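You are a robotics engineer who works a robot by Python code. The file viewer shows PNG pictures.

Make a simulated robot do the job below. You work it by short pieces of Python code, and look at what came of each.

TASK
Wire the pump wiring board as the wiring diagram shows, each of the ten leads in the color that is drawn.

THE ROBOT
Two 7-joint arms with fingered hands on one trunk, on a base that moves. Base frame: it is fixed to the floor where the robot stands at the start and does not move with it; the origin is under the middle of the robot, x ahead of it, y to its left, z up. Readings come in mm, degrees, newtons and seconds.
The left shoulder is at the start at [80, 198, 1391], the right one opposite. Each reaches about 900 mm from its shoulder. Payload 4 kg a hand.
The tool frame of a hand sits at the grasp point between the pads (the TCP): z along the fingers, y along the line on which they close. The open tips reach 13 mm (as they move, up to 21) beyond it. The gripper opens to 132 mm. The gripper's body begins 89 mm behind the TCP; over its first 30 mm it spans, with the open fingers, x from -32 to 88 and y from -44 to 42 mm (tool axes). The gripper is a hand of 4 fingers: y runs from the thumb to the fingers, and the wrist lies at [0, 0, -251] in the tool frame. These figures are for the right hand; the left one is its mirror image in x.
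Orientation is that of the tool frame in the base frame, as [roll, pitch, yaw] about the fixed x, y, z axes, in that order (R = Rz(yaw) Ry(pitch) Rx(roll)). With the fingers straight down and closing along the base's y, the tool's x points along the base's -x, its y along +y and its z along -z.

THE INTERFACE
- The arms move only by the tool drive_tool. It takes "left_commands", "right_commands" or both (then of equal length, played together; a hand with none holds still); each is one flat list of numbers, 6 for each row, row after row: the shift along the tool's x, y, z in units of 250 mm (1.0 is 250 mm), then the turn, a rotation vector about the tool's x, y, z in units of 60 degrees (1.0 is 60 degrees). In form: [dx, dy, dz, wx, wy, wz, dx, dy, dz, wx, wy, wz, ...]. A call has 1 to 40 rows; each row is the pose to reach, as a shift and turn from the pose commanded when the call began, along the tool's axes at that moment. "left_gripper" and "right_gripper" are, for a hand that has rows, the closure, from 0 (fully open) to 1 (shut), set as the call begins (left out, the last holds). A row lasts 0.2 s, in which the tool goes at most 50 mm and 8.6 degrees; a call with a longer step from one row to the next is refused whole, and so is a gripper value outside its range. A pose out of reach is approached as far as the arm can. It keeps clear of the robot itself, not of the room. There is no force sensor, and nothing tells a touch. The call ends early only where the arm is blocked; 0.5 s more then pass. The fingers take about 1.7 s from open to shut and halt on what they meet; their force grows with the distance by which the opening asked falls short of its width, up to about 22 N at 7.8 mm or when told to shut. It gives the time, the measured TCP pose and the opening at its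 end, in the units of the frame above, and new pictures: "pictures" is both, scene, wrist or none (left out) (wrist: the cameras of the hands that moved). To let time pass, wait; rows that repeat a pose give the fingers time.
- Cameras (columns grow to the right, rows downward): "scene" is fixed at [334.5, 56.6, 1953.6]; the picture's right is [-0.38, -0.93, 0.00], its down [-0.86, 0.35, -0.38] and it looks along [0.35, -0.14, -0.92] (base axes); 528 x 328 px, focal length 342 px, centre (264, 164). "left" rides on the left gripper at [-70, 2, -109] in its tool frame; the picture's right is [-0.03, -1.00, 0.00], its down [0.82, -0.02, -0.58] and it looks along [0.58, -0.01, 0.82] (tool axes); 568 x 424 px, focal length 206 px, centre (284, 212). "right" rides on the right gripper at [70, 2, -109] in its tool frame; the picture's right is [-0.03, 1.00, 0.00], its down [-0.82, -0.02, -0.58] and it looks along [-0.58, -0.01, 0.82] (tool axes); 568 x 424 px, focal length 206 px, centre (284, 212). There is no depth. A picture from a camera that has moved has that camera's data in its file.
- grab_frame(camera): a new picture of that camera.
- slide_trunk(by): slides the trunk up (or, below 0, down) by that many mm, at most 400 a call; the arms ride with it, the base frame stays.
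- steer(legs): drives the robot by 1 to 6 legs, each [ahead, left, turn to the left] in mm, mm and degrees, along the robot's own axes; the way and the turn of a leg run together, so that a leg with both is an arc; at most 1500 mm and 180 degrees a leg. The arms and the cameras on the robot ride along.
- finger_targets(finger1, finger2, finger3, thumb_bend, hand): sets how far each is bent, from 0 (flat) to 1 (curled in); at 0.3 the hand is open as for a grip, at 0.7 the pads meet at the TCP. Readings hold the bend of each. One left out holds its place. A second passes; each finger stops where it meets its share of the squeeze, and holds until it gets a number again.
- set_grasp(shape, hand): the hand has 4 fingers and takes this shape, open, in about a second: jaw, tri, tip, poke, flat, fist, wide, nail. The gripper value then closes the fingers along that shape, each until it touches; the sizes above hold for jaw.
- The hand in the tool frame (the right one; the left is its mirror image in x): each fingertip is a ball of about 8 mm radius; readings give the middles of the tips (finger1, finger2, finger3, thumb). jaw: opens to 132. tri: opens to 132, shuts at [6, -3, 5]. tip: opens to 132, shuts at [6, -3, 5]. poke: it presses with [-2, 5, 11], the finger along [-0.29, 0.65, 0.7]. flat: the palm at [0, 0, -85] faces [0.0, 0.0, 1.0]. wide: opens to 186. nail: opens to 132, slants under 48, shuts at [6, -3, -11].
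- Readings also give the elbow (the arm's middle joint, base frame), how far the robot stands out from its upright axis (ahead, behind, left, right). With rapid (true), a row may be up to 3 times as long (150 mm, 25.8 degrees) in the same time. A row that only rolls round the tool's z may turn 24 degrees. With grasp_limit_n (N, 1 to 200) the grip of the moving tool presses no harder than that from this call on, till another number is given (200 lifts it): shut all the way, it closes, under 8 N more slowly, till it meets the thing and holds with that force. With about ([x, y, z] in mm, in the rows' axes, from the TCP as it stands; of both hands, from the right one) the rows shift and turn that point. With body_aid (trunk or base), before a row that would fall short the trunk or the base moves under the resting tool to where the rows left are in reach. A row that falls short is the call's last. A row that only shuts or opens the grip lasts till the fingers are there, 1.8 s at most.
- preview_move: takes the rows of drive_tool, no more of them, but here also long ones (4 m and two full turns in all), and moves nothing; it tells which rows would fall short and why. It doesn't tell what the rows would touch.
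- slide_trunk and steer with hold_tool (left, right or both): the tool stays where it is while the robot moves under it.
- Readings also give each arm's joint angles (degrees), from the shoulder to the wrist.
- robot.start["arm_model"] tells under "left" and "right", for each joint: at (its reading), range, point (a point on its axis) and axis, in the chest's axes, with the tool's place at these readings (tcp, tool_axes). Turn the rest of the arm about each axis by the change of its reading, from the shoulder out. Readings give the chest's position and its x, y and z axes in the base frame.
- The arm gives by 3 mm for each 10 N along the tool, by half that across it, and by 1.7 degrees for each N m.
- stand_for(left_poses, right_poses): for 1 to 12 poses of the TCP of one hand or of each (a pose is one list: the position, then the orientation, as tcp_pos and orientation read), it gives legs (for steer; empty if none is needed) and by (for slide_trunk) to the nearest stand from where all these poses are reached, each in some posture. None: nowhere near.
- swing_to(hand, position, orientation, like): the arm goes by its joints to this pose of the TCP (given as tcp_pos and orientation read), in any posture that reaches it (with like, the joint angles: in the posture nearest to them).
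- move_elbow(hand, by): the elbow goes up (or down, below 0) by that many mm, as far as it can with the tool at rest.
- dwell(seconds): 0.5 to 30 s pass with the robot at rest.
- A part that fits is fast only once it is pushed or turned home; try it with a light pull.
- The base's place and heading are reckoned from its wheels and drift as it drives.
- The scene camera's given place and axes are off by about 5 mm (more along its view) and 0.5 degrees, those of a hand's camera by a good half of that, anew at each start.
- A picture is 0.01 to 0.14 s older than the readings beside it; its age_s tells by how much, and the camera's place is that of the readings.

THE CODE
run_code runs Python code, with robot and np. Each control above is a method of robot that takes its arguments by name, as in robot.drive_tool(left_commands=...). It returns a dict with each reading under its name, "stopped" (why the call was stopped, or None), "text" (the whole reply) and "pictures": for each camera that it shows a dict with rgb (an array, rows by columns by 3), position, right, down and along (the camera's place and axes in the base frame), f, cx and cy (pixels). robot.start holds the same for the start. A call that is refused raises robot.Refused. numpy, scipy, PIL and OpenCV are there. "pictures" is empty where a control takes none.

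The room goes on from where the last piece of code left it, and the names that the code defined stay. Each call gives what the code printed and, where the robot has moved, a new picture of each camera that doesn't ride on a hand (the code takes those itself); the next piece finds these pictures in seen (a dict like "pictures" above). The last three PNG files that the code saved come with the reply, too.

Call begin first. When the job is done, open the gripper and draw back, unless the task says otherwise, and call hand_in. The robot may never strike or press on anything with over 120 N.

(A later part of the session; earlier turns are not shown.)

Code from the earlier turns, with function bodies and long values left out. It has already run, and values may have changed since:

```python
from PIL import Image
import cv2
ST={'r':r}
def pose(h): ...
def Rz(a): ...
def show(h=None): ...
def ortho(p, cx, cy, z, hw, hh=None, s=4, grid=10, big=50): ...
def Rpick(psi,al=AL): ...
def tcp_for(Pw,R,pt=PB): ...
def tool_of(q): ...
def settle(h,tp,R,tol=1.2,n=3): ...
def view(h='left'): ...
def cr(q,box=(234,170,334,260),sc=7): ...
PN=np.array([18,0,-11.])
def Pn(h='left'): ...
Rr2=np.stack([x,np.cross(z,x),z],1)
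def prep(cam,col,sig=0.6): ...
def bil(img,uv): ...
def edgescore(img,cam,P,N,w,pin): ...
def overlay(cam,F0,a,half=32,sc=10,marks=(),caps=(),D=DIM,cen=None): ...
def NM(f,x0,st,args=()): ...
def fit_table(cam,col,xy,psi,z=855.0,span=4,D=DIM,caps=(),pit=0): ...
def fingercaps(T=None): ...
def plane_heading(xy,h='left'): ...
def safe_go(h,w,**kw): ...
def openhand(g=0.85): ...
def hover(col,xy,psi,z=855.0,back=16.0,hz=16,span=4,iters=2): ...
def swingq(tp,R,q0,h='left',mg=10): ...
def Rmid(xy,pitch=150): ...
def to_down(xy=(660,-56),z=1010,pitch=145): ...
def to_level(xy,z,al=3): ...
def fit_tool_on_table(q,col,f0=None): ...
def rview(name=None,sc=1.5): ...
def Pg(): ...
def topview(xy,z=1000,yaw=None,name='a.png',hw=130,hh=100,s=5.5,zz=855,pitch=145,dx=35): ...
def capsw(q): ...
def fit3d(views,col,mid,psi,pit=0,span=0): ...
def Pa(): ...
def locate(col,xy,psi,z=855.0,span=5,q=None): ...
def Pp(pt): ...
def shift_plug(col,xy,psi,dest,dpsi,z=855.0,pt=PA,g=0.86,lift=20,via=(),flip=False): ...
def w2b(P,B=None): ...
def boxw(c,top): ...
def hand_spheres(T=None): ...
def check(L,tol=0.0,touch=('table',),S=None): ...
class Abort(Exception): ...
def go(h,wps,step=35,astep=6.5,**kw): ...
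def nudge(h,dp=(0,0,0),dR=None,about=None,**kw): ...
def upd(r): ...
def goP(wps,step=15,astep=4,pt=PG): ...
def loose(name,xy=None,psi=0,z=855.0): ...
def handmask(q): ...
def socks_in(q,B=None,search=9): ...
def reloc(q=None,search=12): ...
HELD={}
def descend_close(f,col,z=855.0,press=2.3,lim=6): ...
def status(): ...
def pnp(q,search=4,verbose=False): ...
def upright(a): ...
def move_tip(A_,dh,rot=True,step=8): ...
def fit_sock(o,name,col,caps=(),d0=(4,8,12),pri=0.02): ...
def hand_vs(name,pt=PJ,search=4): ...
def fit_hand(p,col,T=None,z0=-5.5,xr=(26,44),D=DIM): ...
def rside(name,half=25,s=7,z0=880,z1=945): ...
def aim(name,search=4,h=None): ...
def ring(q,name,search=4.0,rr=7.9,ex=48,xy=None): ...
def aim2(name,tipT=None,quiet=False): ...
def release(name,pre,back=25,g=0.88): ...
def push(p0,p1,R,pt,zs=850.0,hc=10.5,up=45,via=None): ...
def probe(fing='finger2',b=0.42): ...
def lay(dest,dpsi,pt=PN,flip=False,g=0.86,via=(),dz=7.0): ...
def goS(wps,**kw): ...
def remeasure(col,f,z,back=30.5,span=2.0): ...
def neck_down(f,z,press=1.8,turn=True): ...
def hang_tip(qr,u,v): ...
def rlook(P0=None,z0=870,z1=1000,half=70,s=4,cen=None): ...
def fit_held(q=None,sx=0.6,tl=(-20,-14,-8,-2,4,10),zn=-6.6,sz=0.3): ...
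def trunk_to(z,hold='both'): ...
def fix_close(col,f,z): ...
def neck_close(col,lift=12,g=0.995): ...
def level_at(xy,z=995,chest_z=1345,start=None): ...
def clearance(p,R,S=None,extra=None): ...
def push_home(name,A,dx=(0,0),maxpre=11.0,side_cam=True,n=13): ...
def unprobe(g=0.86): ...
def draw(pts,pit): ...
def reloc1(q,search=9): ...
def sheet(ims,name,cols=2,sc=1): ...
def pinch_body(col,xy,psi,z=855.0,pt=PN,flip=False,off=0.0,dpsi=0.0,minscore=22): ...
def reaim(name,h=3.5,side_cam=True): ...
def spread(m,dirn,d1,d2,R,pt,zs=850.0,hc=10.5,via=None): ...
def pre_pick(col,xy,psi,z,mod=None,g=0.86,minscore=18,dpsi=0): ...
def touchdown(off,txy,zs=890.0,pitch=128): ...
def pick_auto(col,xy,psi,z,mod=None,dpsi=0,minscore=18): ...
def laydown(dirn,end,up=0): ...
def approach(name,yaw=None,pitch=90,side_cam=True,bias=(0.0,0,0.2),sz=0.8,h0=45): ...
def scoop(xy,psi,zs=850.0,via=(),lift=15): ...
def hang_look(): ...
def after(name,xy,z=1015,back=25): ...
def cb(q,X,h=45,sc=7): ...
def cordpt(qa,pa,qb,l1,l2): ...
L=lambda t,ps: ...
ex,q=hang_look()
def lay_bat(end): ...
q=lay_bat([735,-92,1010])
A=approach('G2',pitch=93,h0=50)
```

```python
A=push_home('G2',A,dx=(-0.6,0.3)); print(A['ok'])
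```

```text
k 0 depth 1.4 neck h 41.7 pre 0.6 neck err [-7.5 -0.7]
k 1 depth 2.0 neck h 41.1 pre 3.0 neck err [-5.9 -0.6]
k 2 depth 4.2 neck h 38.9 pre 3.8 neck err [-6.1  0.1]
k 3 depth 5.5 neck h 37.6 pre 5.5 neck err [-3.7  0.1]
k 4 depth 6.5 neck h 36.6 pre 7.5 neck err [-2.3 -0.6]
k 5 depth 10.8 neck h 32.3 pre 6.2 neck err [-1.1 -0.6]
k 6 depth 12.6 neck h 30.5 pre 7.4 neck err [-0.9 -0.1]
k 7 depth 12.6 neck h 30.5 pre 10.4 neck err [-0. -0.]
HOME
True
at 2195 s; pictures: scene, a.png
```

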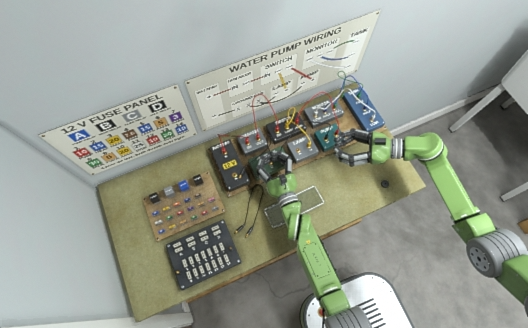

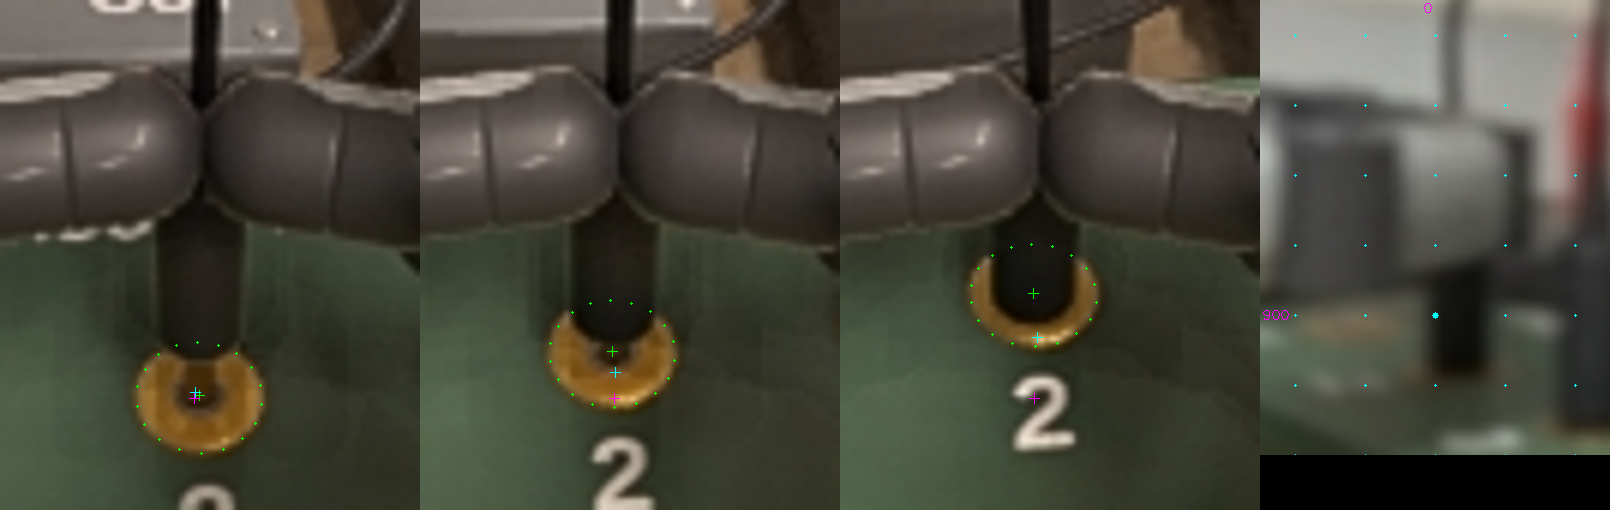

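```python
q=release('G2',ST['pre'],g=0.90); im=cr(q,(234,170,334,280),4); im0=q['rgb']
p,R=pose('left'); zb=R[:,2].copy(); zb[2]=0
nudge('left',-zb*6+[0,0,70],step=12)
print(to_down((675,-40),1015)); upd(robot.dwell(seconds=0.5)); q=view()
sheet([cv2.resize(q['rgb'],None,fx=2.4,fy=2.4,interpolation=cv2.INTER_CUBIC),im],'a.png'); show('left')
Image.fromarray(ortho(q,770,-30,895,100,70,6)).save('b.png')
```

```text
swing [   6.  -10.   50.   79.   32. -102.  122.] -> [6.3, -12.4, 55.8, 75.8, 31.7, -101.4, 121.2]
True
left [692.6, -37.3, 1021.1] [-179.9, 35.0, -174.2] gap 14.2 J [6.3, -12.4, 55.6, 75.7, 31.5, -101.1, 121.1] elb [260.5, -80.5, 1110.1]
at 2203 s; pictures: scene, a.png, b.png
```

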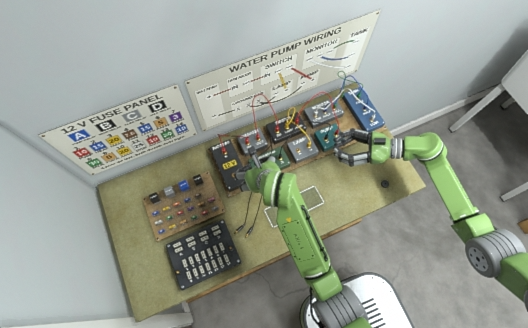

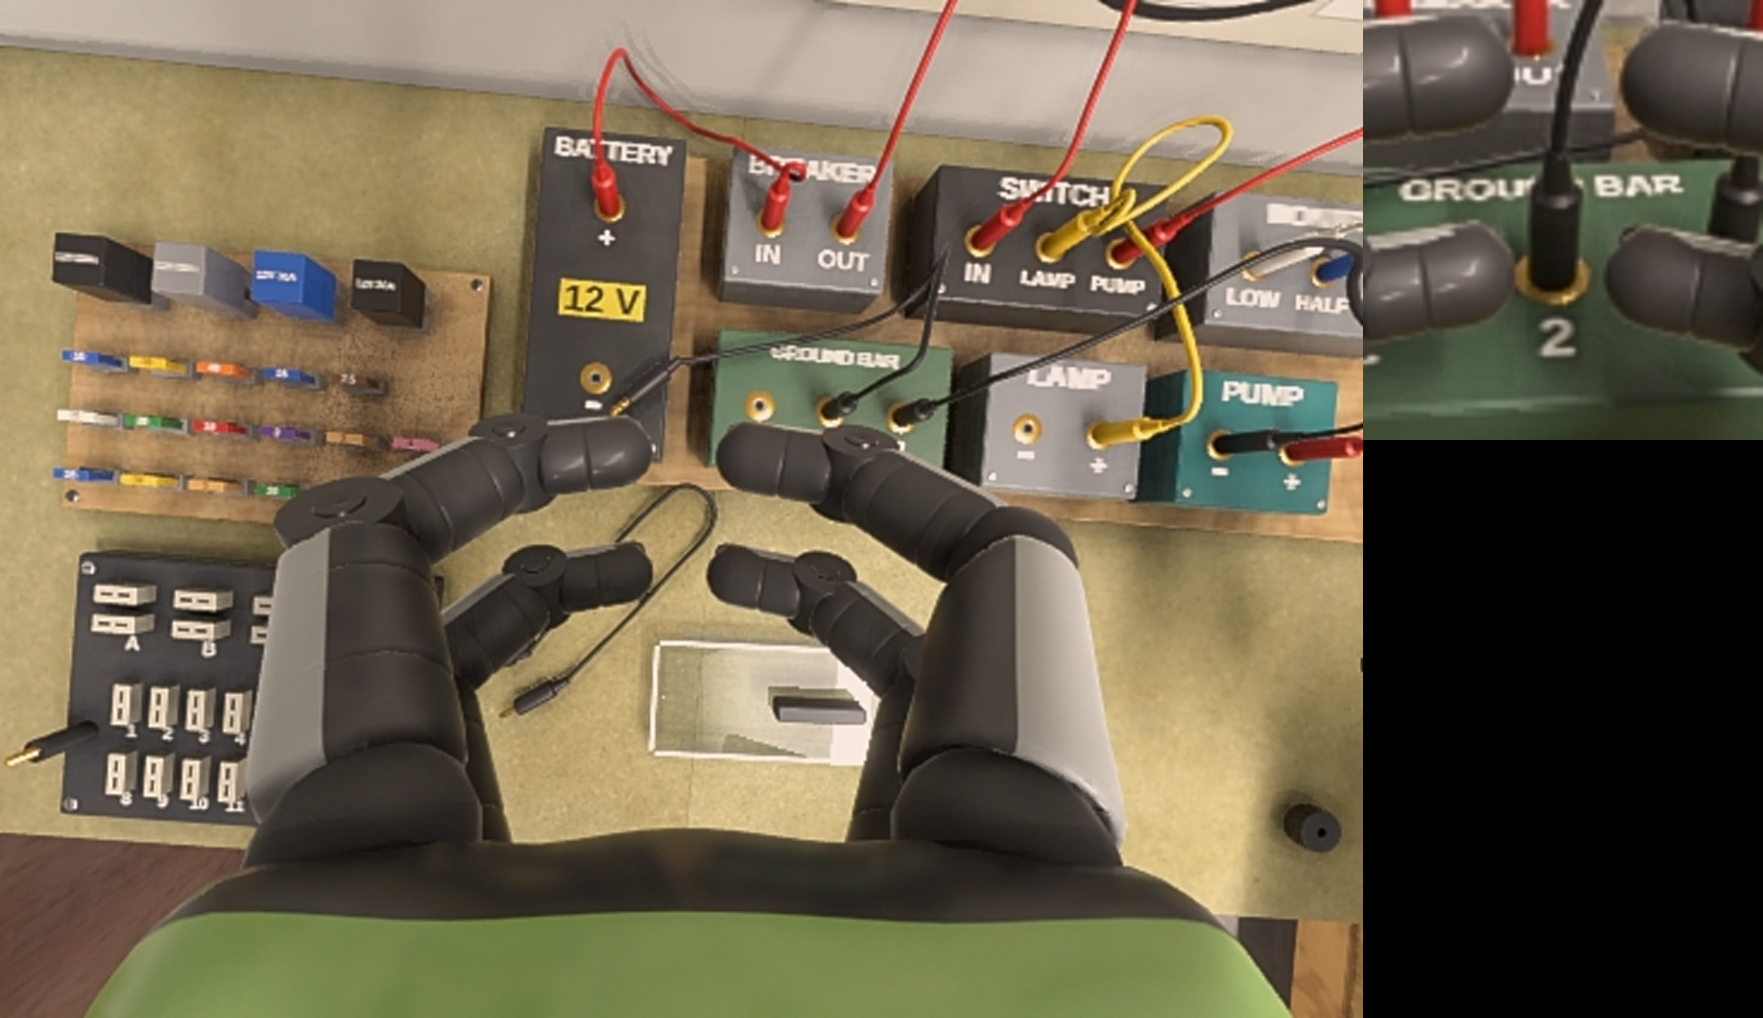

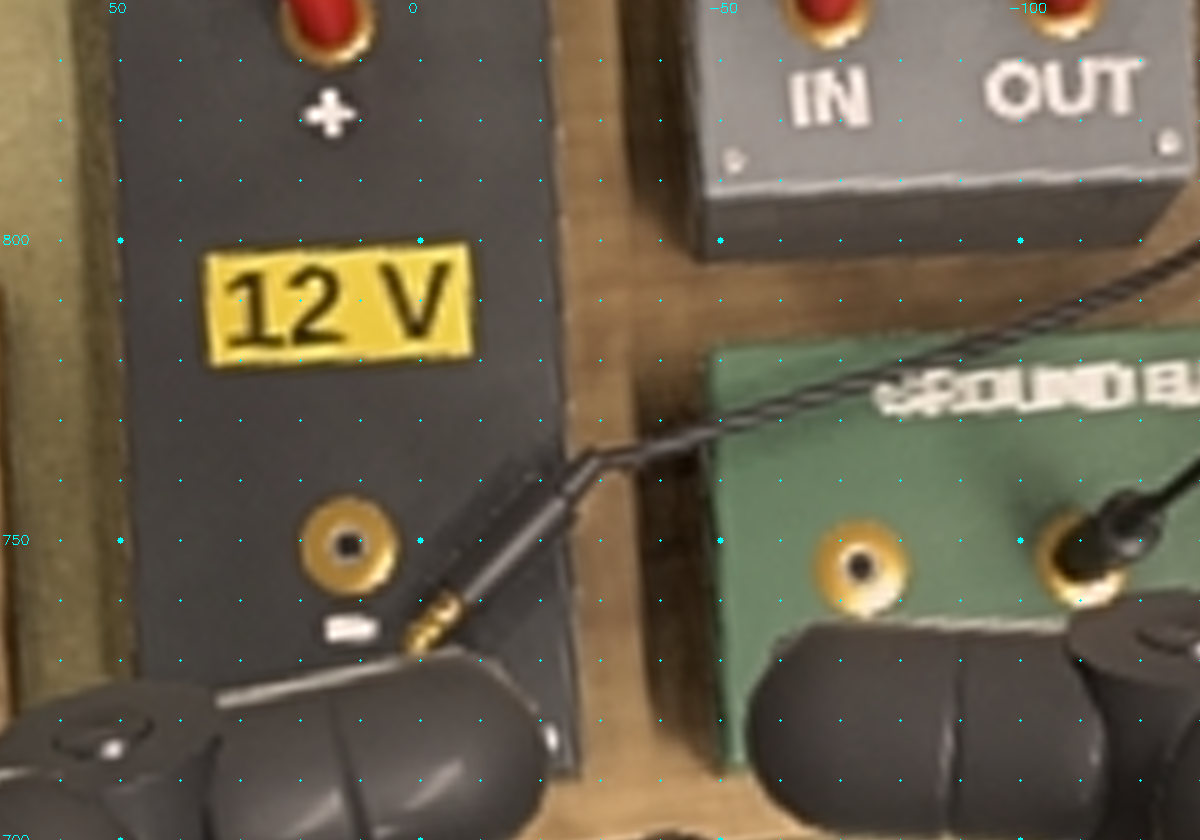

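```python
trunk_to(1290); openhand(0.845)
ST['touch']=('table','bat','gnd')
R=Rpick(120,0); N0=np.array([761,-27.5,0])
print(clearance(tcp_for(N0+[0,0,898],R,PN),R)[:4])
goS([([745,-25,960],Rpick(150,-15)),(N0+[0,0,935],R)],step=15,astep=6,pt=PN)
goS([(N0+[0,0,916],R)],step=8,pt=PN); settle('left',tcp_for(N0+[0,0,916],R,PN),R); q=view()
print(tool_of(q)[0]+tool_of(q)[1]@PN)
sheet([ortho(q,757,-25,895.3,45,40,10),cr(q,(214,140,354,290),5)],'a.png')
```

```text
chest z 1297.3
[(0.3, 'gnd', [-18.0, -19.0, -11.0]), (0.5, 'bat', [18.0, 18.0, -12.0]), (4.7, 'brk', [-18.0, 29.0, -15.0]), (16.6, 'plug G2', [-18.0, -48.0, -33.0])]
pose err [ 2.18 -2.78  0.17] 0.2 []
[761.76 -28.71 917.55]
at 2212 s; pictures: scene, a.png
```

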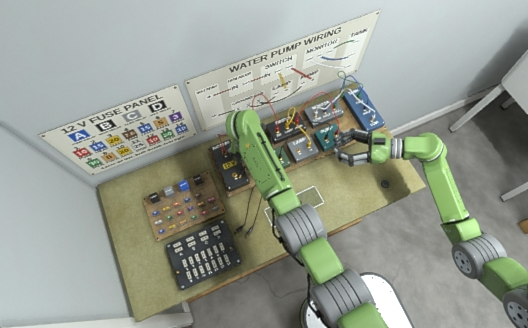

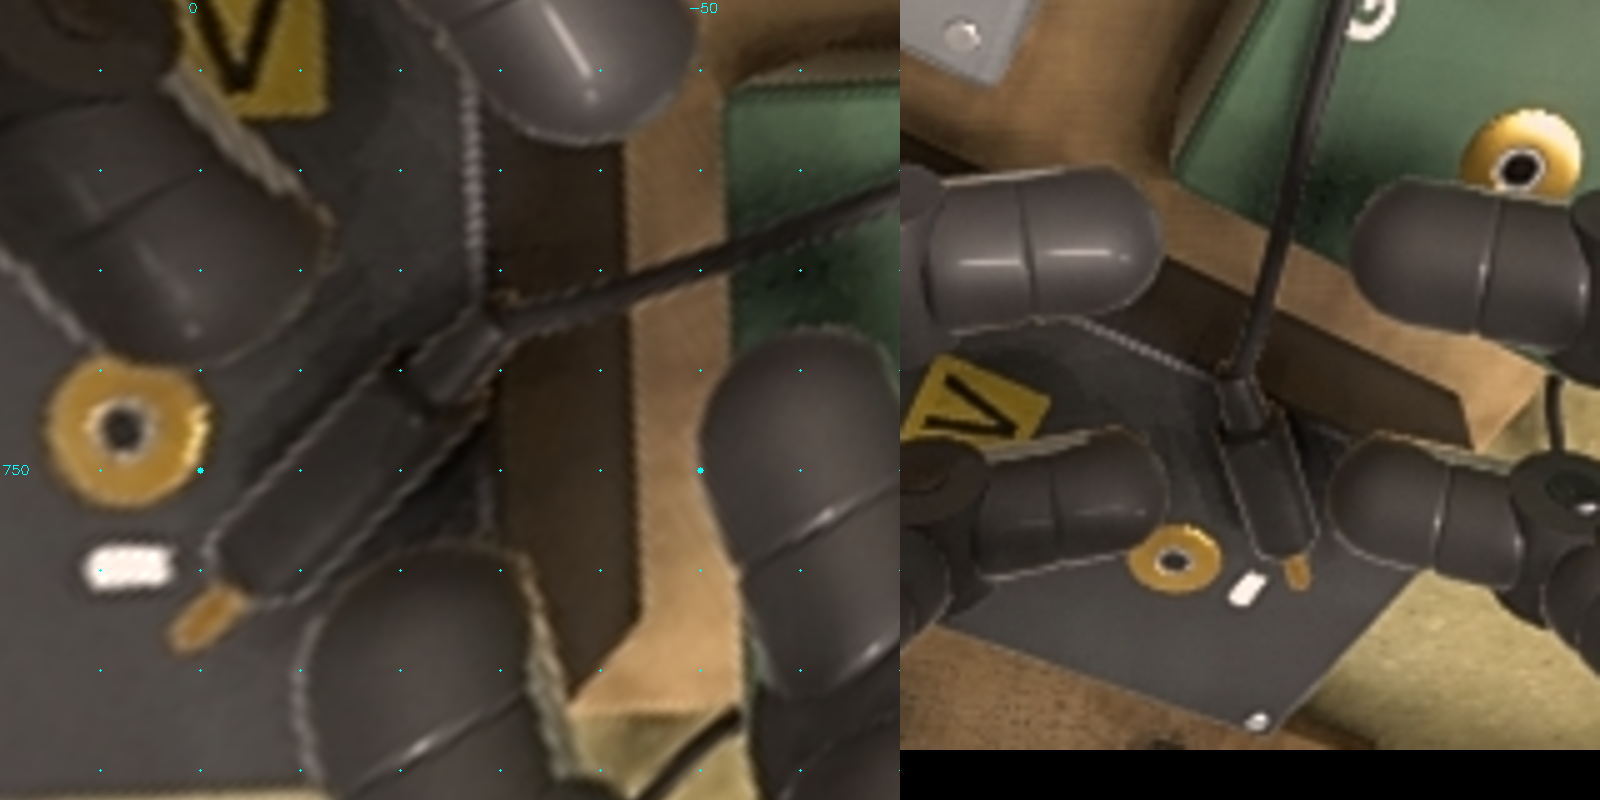

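```python
Pc=tool_of(q)[0]+tool_of(q)[1]@PN; off=Pc-Pn(); T_=np.array([762,-27.5,0])-off; T_[2]=0
P=Pn(); nudge('left',[T_[0]-P[0],T_[1]-P[1],904-P[2]],Rz(2),PN,step=5,hold=1)
P=Pn(); nudge('left',[T_[0]-P[0],T_[1]-P[1],897.8-P[2]],step=3,hold=2); print(Pn(),off)
q=view(); print(tool_of(q)[0]+tool_of(q)[1]@PN)
sheet([ortho(q,757,-25,895.3,45,40,10),cr(q,(214,140,354,290),5)],'a.png')
```

```text
[760.94 -27.54 898.84] [ 0.51 -0.49  1.74]
[760.86 -28.82 898.97]
at 2214 s; pictures: scene, a.png
```

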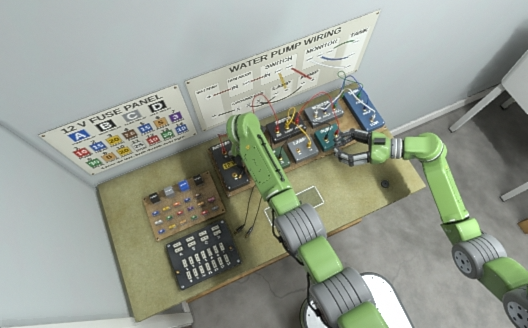

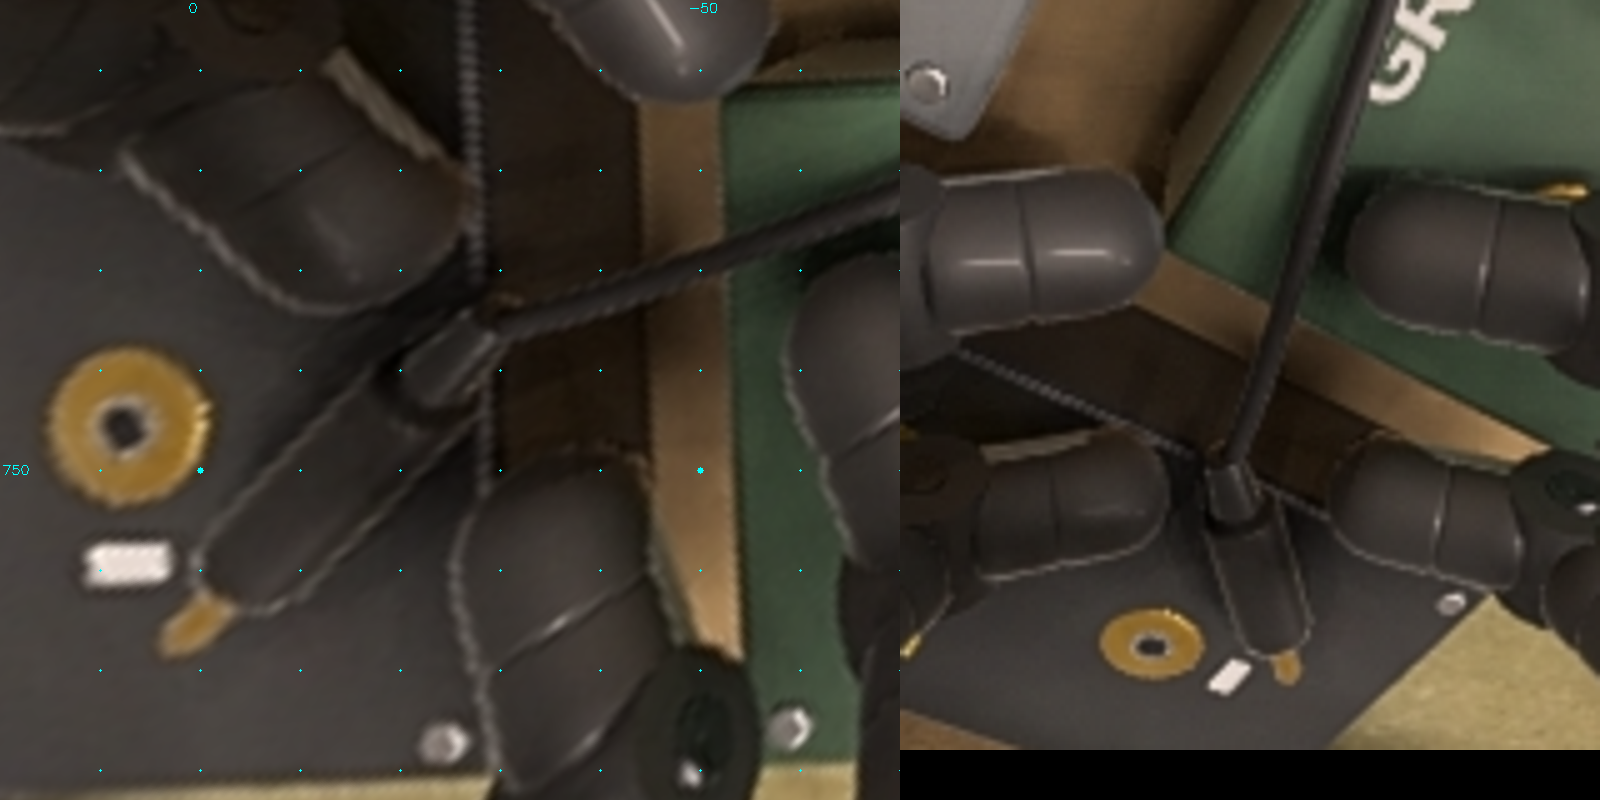

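```python
nudge('left',[1.0,0.7,-0.6],step=3,hold=2); print(Pn())
ims=neck_close('black'); sheet(ims,'a.png',cols=3); ST['touch']=('table',)
```

```text
[761.14 -29.74 896.44]
nail 0.1 [0.75, 0.74, 0.75, 0.61] [[-17.8, 6.7, -9.5], [17.5, 8.7, -11.0], [18.3, -7.2, -11.3], [-17.7, -8.2, -9.5]]
nail 0.1 [0.75, 0.74, 0.75, 0.61] [[-17.8, 6.7, -9.5], [17.5, 8.7, -11.0], [18.5, -5.6, -10.9], [-17.7, -8.2, -9.5]]
held: front,y,tilt,yaw,z [49.75  0.92 -4.75  3.08 -6.5 ] tip [ 61.54   3.26 -10.12] 28.0
at 2221 s; pictures: scene, a.png
```

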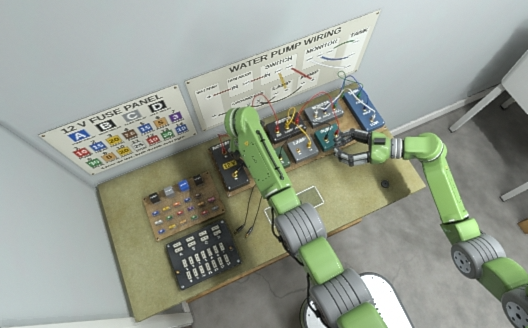

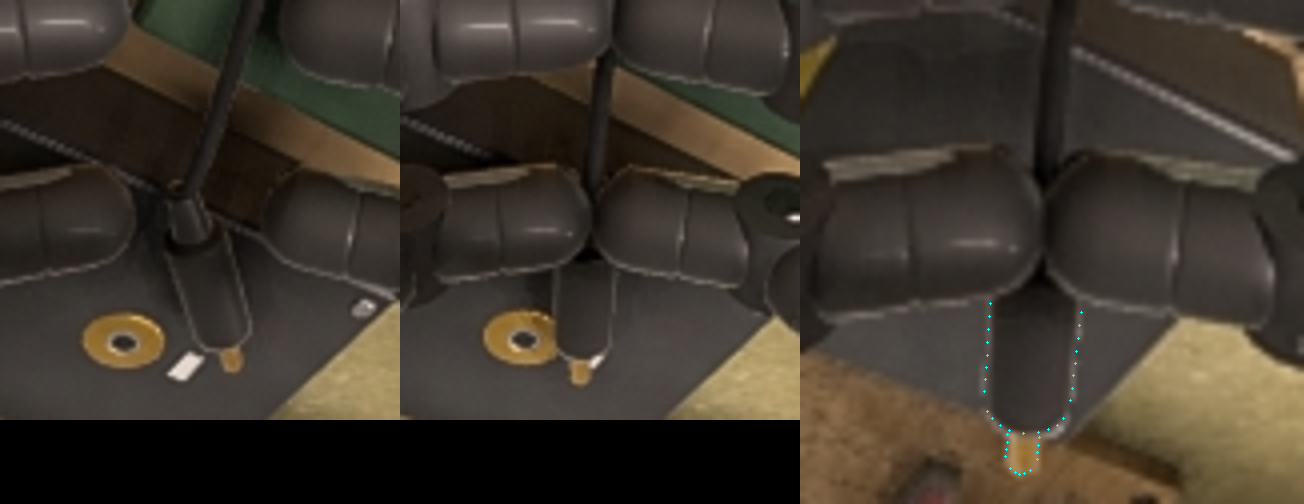

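```python
print(safe_go('right',[(np.array([678,-412,1000.]),Rr2)],step=20))
level_at((735,-45),z=1020,chest_z=1365)
goS([([725,-120,1040],Rmid((725,-120),93)),([728,-215,1025],Rmid((728,-215),93))],step=10,pt=PN); upd(robot.dwell(seconds=0.5)); show('left')
q=view(); o=fit_held(q,sx=1.2,sz=0.8)
sheet([cv2.resize(q['rgb'],None,fx=2,fy=2,interpolation=cv2.INTER_CUBIC),o['im'],rview()[1]],'a.png')
```

```text
True
chest z 1357.0
left [746.1, -45.2, 1036.6] [179.9, 88.1, -175.4] gap 0.1 J [4.9, -17.4, 32.1, 82.3, 1.4, -10.3, 93.8] elb [185.2, -88.8, 1044.5]
nail 0.1 [0.75, 0.74, 0.75, 0.61] [[-17.8, 6.7, -9.5], [17.6, 8.1, -11.5], [18.5, -5.6, -10.9], [-17.7, -8.2, -9.5]]
left [740.8, -215.4, 1040.6] [179.4, 86.8, 167.4] gap 0.1 J [-11.7, -18.1, 35.7, 80.5, 3.4, -12.8, 93.0] elb [193.0, -102.6, 1049.4]
held: front,y,tilt,yaw,z [49.54  1.63 -3.56  0.92 -6.06] tip [61.45  2.33 -8.77] 28.0
at 2238 s; pictures: scene, a.png
```

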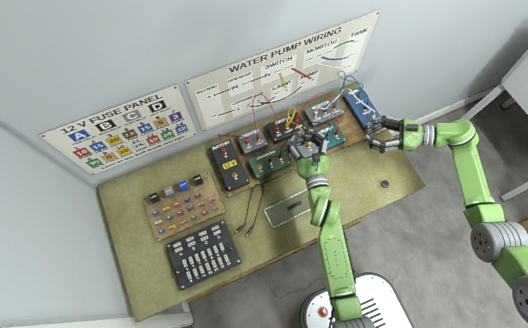

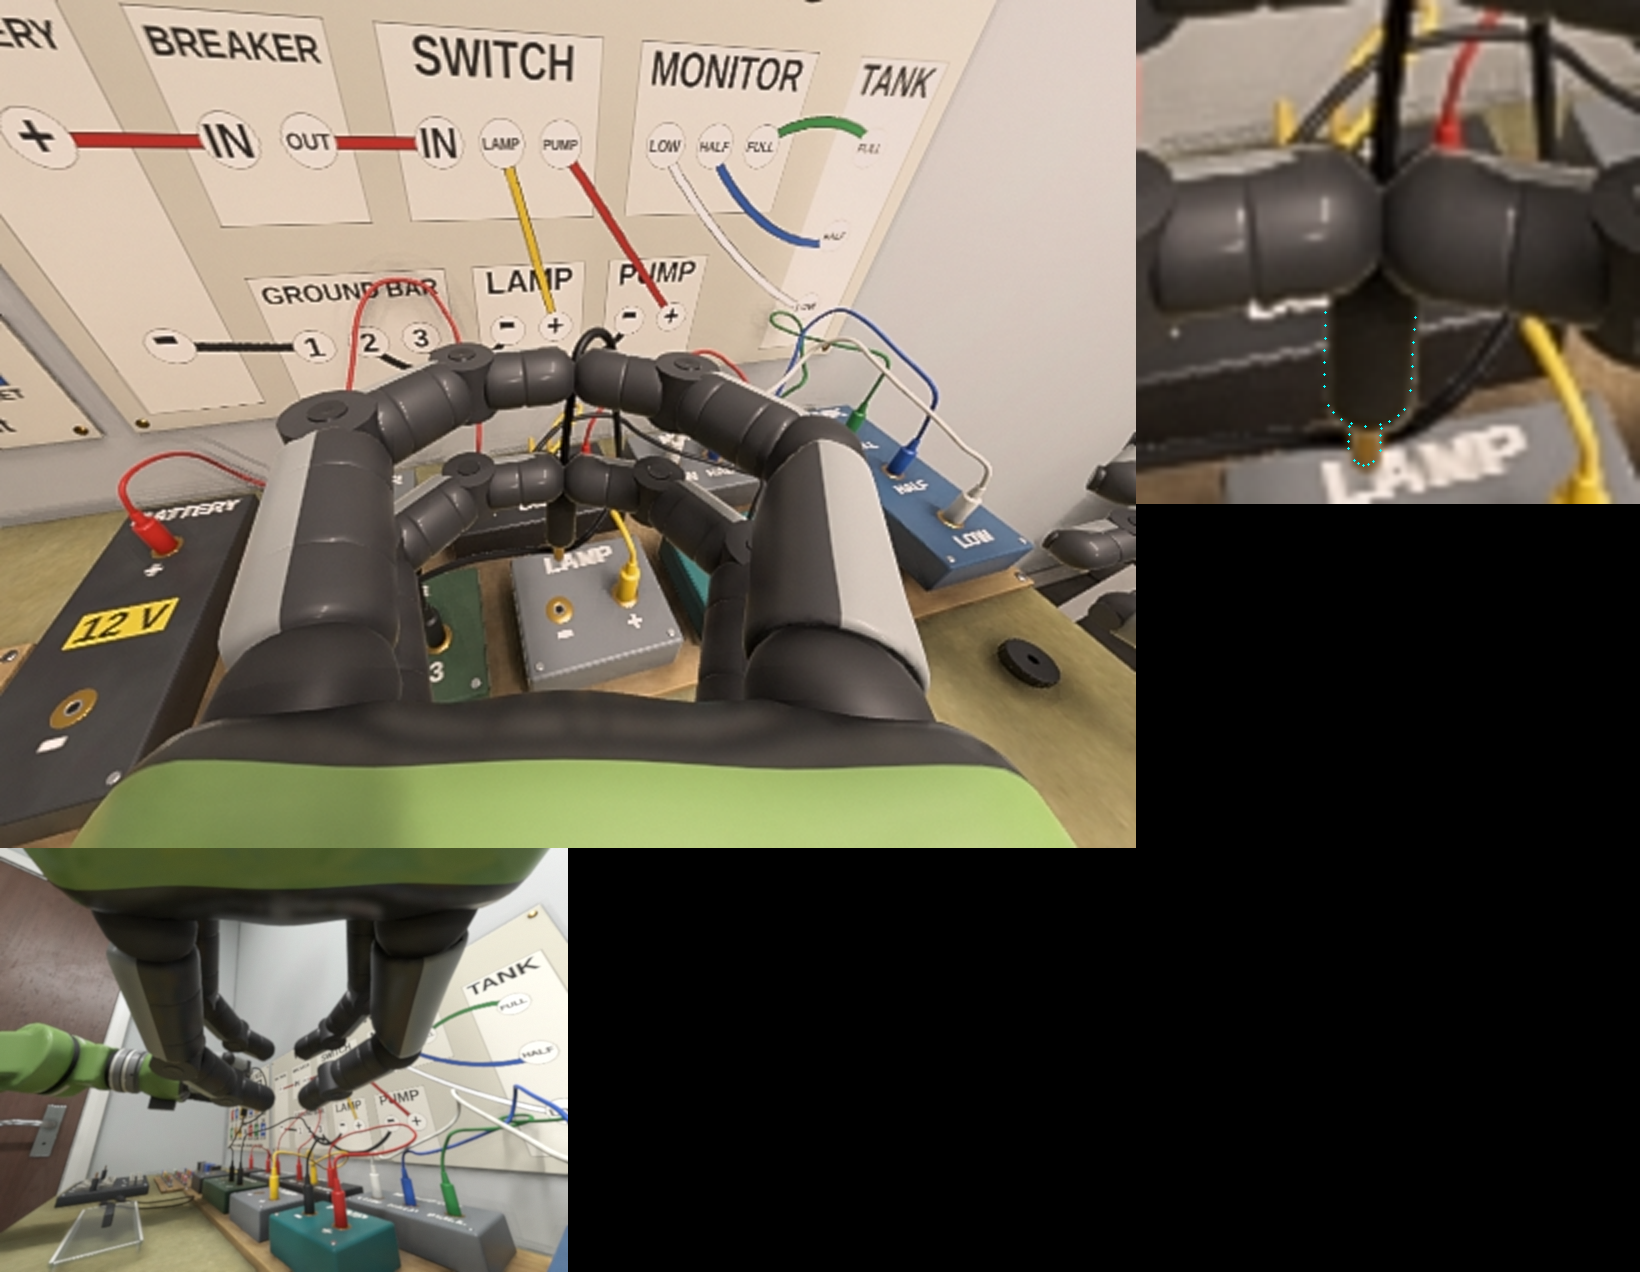

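```python
t1=HELD['fit']['tip'].copy()
A=approach('L-',pitch=93,h0=55)
```

```text
clear at home [(11.8, 'plug L+', [18.0, -27.0, -20.0]), (17.0, 'plug G3', [18.0, 45.0, -47.0]), (21.6, 'gnd', [18.0, 45.0, -47.0])]
pose err [-1.66 -2.35  2.09] 0.2 []
left [761.4, -225.6, 970.7] [-179.7, 86.9, 168.2] gap 0.1 J [-12.5, -5.2, 18.4, 76.3, -15.0, -3.0, 106.6] elb [217.0, -103.2, 1023.1]
held: front,y,tilt,yaw,z [49.81  1.5  -5.1   0.95 -5.49] tip [61.63  2.22 -9.38] 36.3
AIM L- ring [ 1.9 -0.1] 47 | tip err [3.7 2.6] h 18.3 | neck err [-1.1  4.3] h 61.7
AIM L- ring [ 0.8 -0.1] 46 | tip err [-0.3 -0.1] h 8.2 | neck err [-5.1  1.6] h 51.6
AIM L- ring [ 1.  -0.1] 43 | tip err [1.9 0.1] h 5.6 | neck err [-2.9  1.9] h 49.1
AIM L- ring [ 2.1 -2. ] 50 | tip err [-0.8  0.8] h 4.9 | neck err [-5.5  2.6] h 48.3
at 2243 s; pictures: scene, a.png
```

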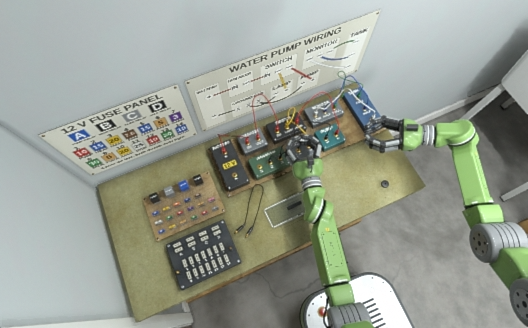

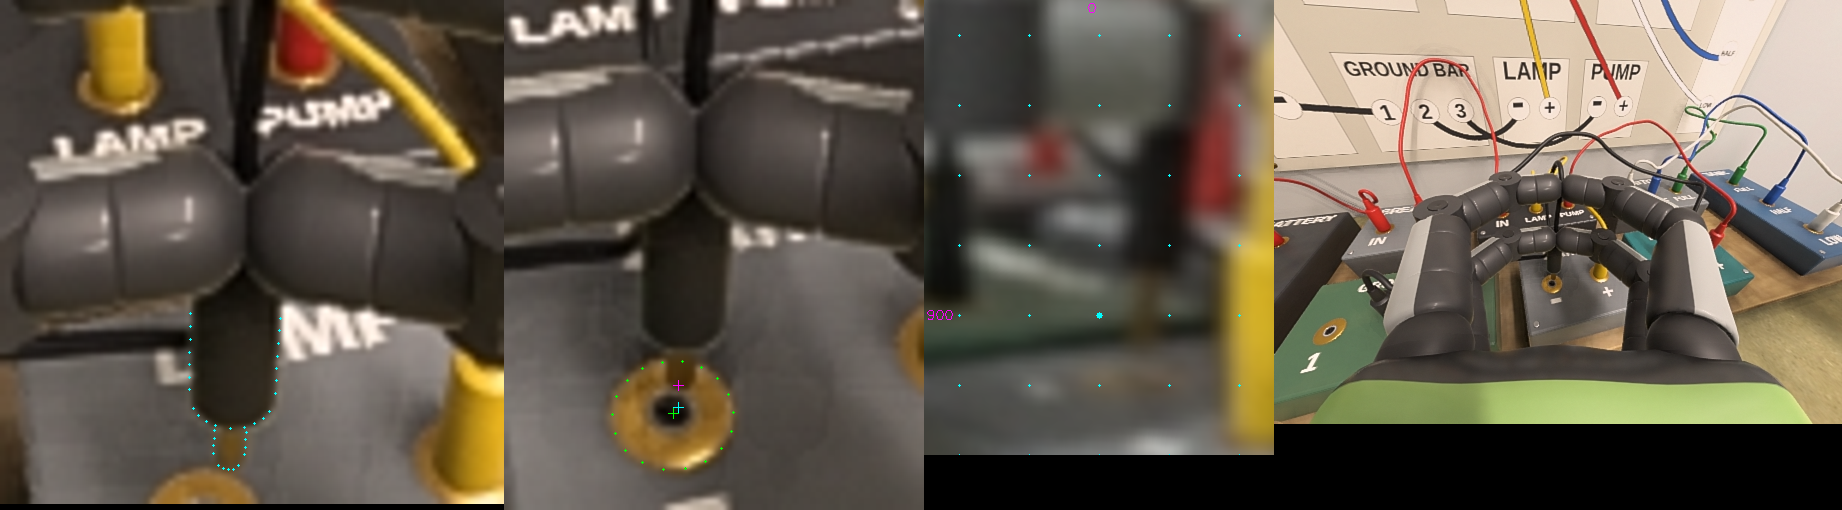

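```python
A=push_home('L-',A,dx=(0,0.2)); print(A['ok'])
```

```text
AIM L- ring [2.  1.1] 45 | tip err [ 0.3 -0.5] h 6.0 | neck err [-4.4  1.3] h 49.5
k 0 depth 2.4 neck h 41.1 pre -0.4 neck err [-4.2  1.6]
k 1 depth 3.3 neck h 40.2 pre 1.7 neck err [-4.7  1.3]
k 2 depth 6.5 neck h 37.0 pre 1.5 neck err [-3.4  0.9]
k 3 depth 6.5 neck h 37.0 pre 4.5 neck err [-1.2  0.4]
k 4 depth 7.6 neck h 35.9 pre 6.4 neck err [-0.3  0.4]
k 5 depth 11.7 neck h 31.7 pre 5.3 neck err [0.8 0. ]
k 6 depth 11.6 neck h 31.8 pre 8.4 neck err [ 1.  -0.1]
k 7 depth 11.8 neck h 31.6 pre 10.8 neck err [ 0.7 -0.3]
HOME
True
at 2252 s; pictures: scene, a.png
```

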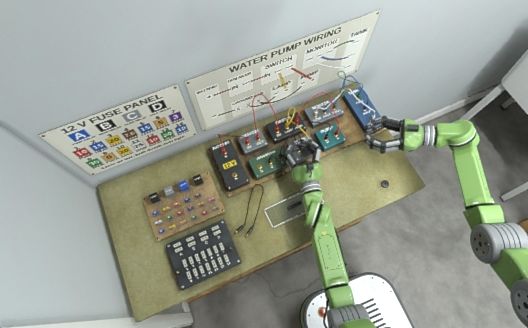

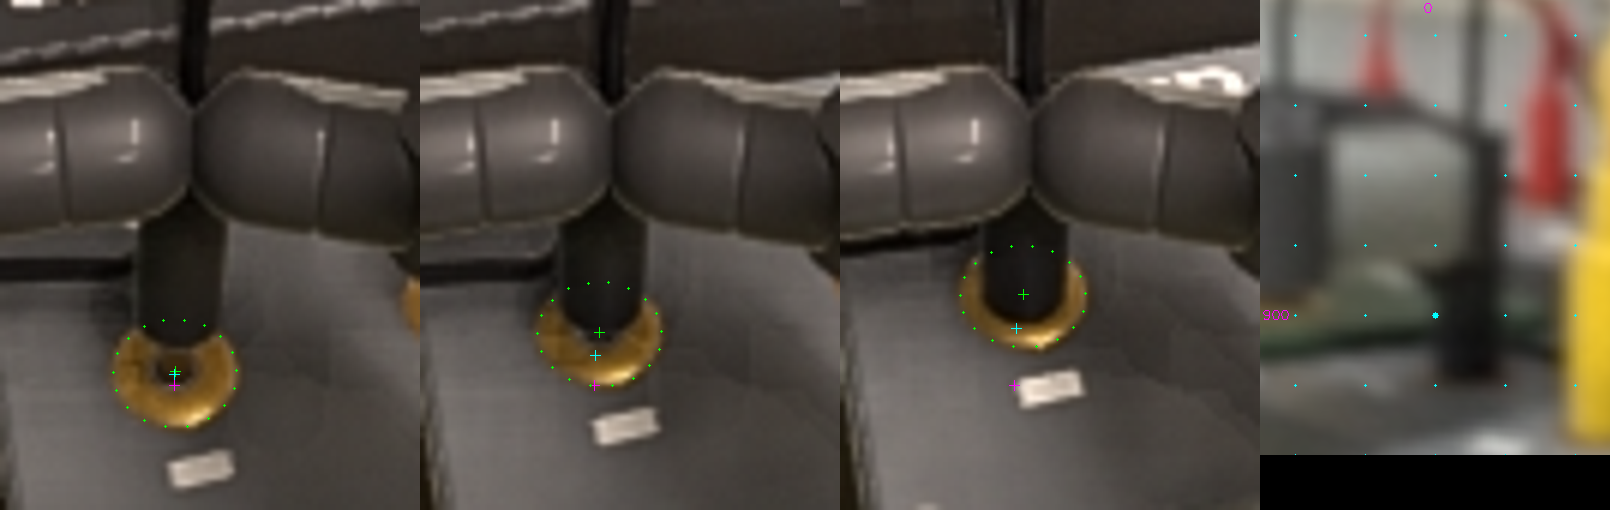

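```python
q=release('L-',ST['pre'],g=0.89); im=cr(q,(234,170,334,280),4); im0=q['rgb']
p,R=pose('left'); zb=R[:,2].copy(); zb[2]=0
nudge('left',-zb*6+[0,0,40],step=12); im1=view()['rgb']; im2=rview()[1]
sheet([im,im0,im1,im2],'a.png',cols=2); show('left')
```

```text
left [731.1, -216.7, 981.1] [-177.5, 87.1, 170.4] gap 14.6 J [-12.2, -3.7, 3.7, 93.5, -2.0, -7.3, 95.8] elb [182.7, -98.3, 1008.4]
at 2257 s; pictures: scene, a.png
```

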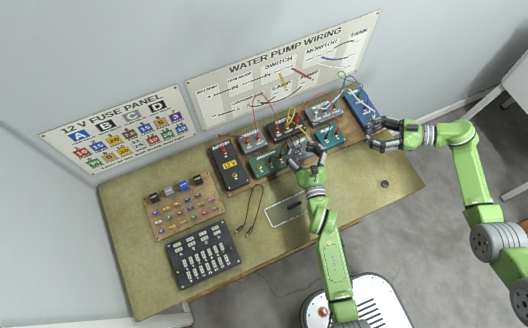

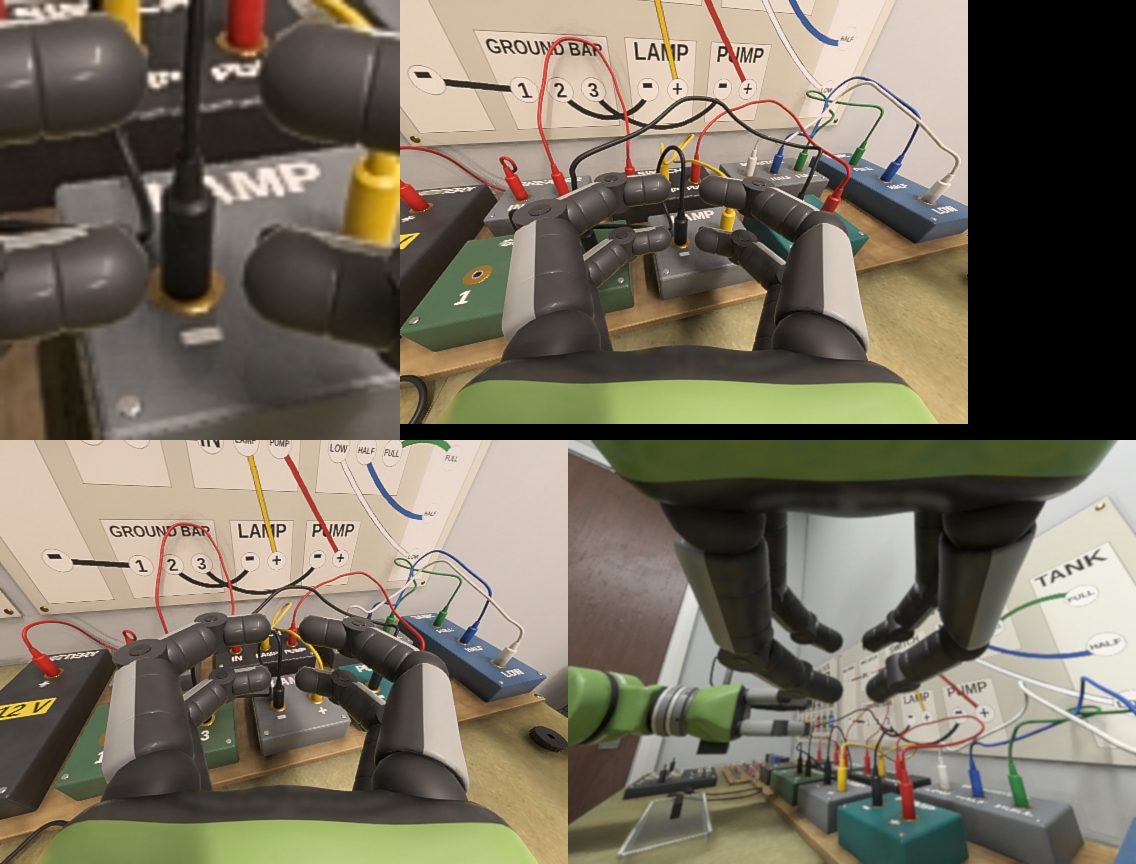

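```python
nudge('left',[0,0,45],step=12); im1=view()['rgb']
print(to_down((665,-150),1030)); upd(robot.dwell(seconds=0.5)); q=view()
sheet([cv2.resize(q['rgb'],None,fx=2.4,fy=2.4,interpolation=cv2.INTER_CUBIC),im1],'a.png'); show('left')
```

```text
swing [  -6.  -10.   56.   81.   36. -111.  126.] -> [-6.1, -4.0, 38.4, 92.0, 36.5, -111.5, 126.3]
True
left [684.1, -152.3, 1035.0] [-179.8, 35.1, 173.4] gap 14.6 J [-6.1, -3.9, 38.5, 92.0, 36.5, -111.6, 126.3] elb [272.5, -101.2, 1086.4]
at 2261 s; pictures: scene, a.png
```

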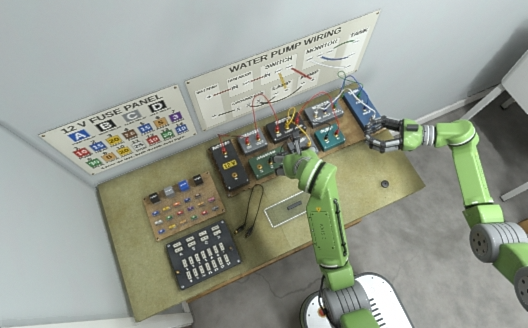

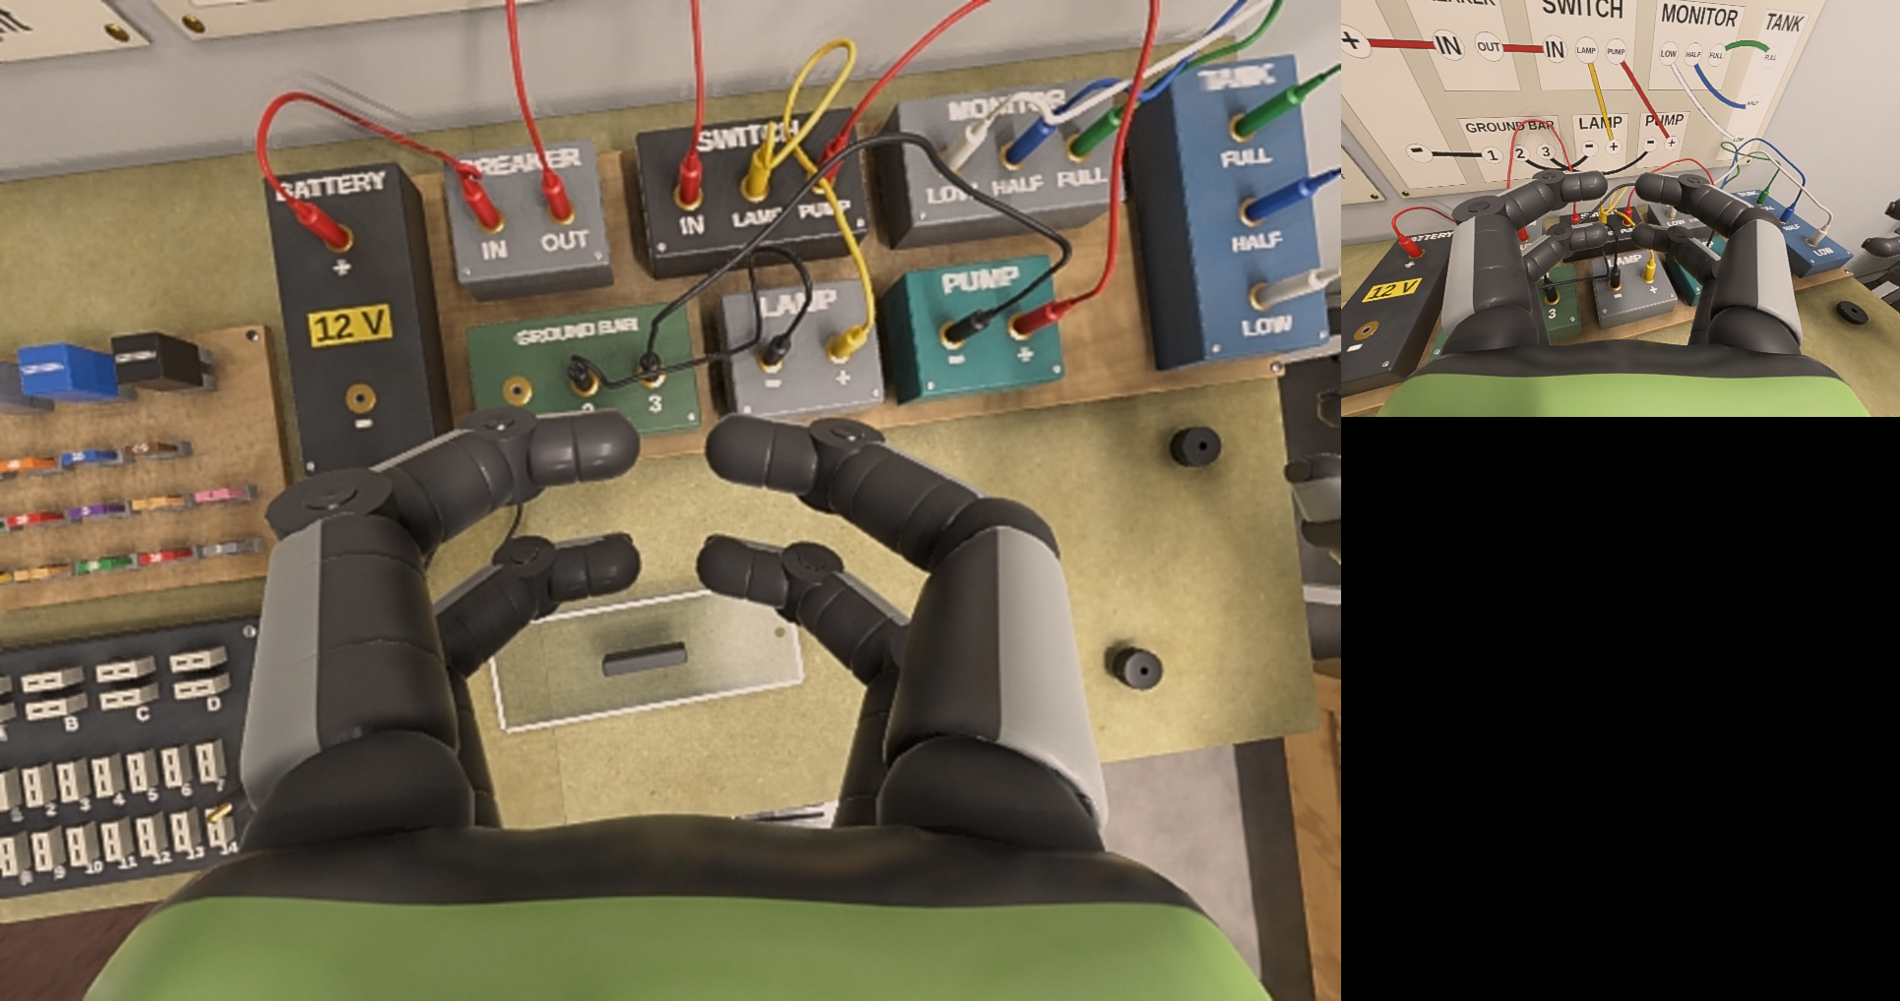

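```python
loose('k1'); loose('k2')
goS([([640,-40,1020],Rmid((640,-40),145))],step=25,pt=PN)
trunk_to(1300)
q=topview((565,35),z=975,name=None,dx=45); show('left')
Image.fromarray(ortho(q,610,10,855,110,95,5.5)).save('a.png')
f1=locate('black',(582,57),112,855.2,q=q); f2=locate('black',(563,30),125,855.2,q=q)
sheet([overlay(q,f['F'],f['a'],40,5) for f in (f1,f2)],'b.png')
```

```text
chest z 1304.8
left [521.3, 21.3, 974.8] [179.9, 35.1, -162.6] gap 14.6 J [17.7, -31.0, 43.3, 120.5, 41.2, -120.6, 131.3] elb [147.7, -97.1, 1000.2]
loc [582.76  57.67 855.2 ] 109.9 46.1
loc [563.66  31.2  855.2 ] 126.0 48.2
at 2267 s; pictures: scene, a.png, b.png
```

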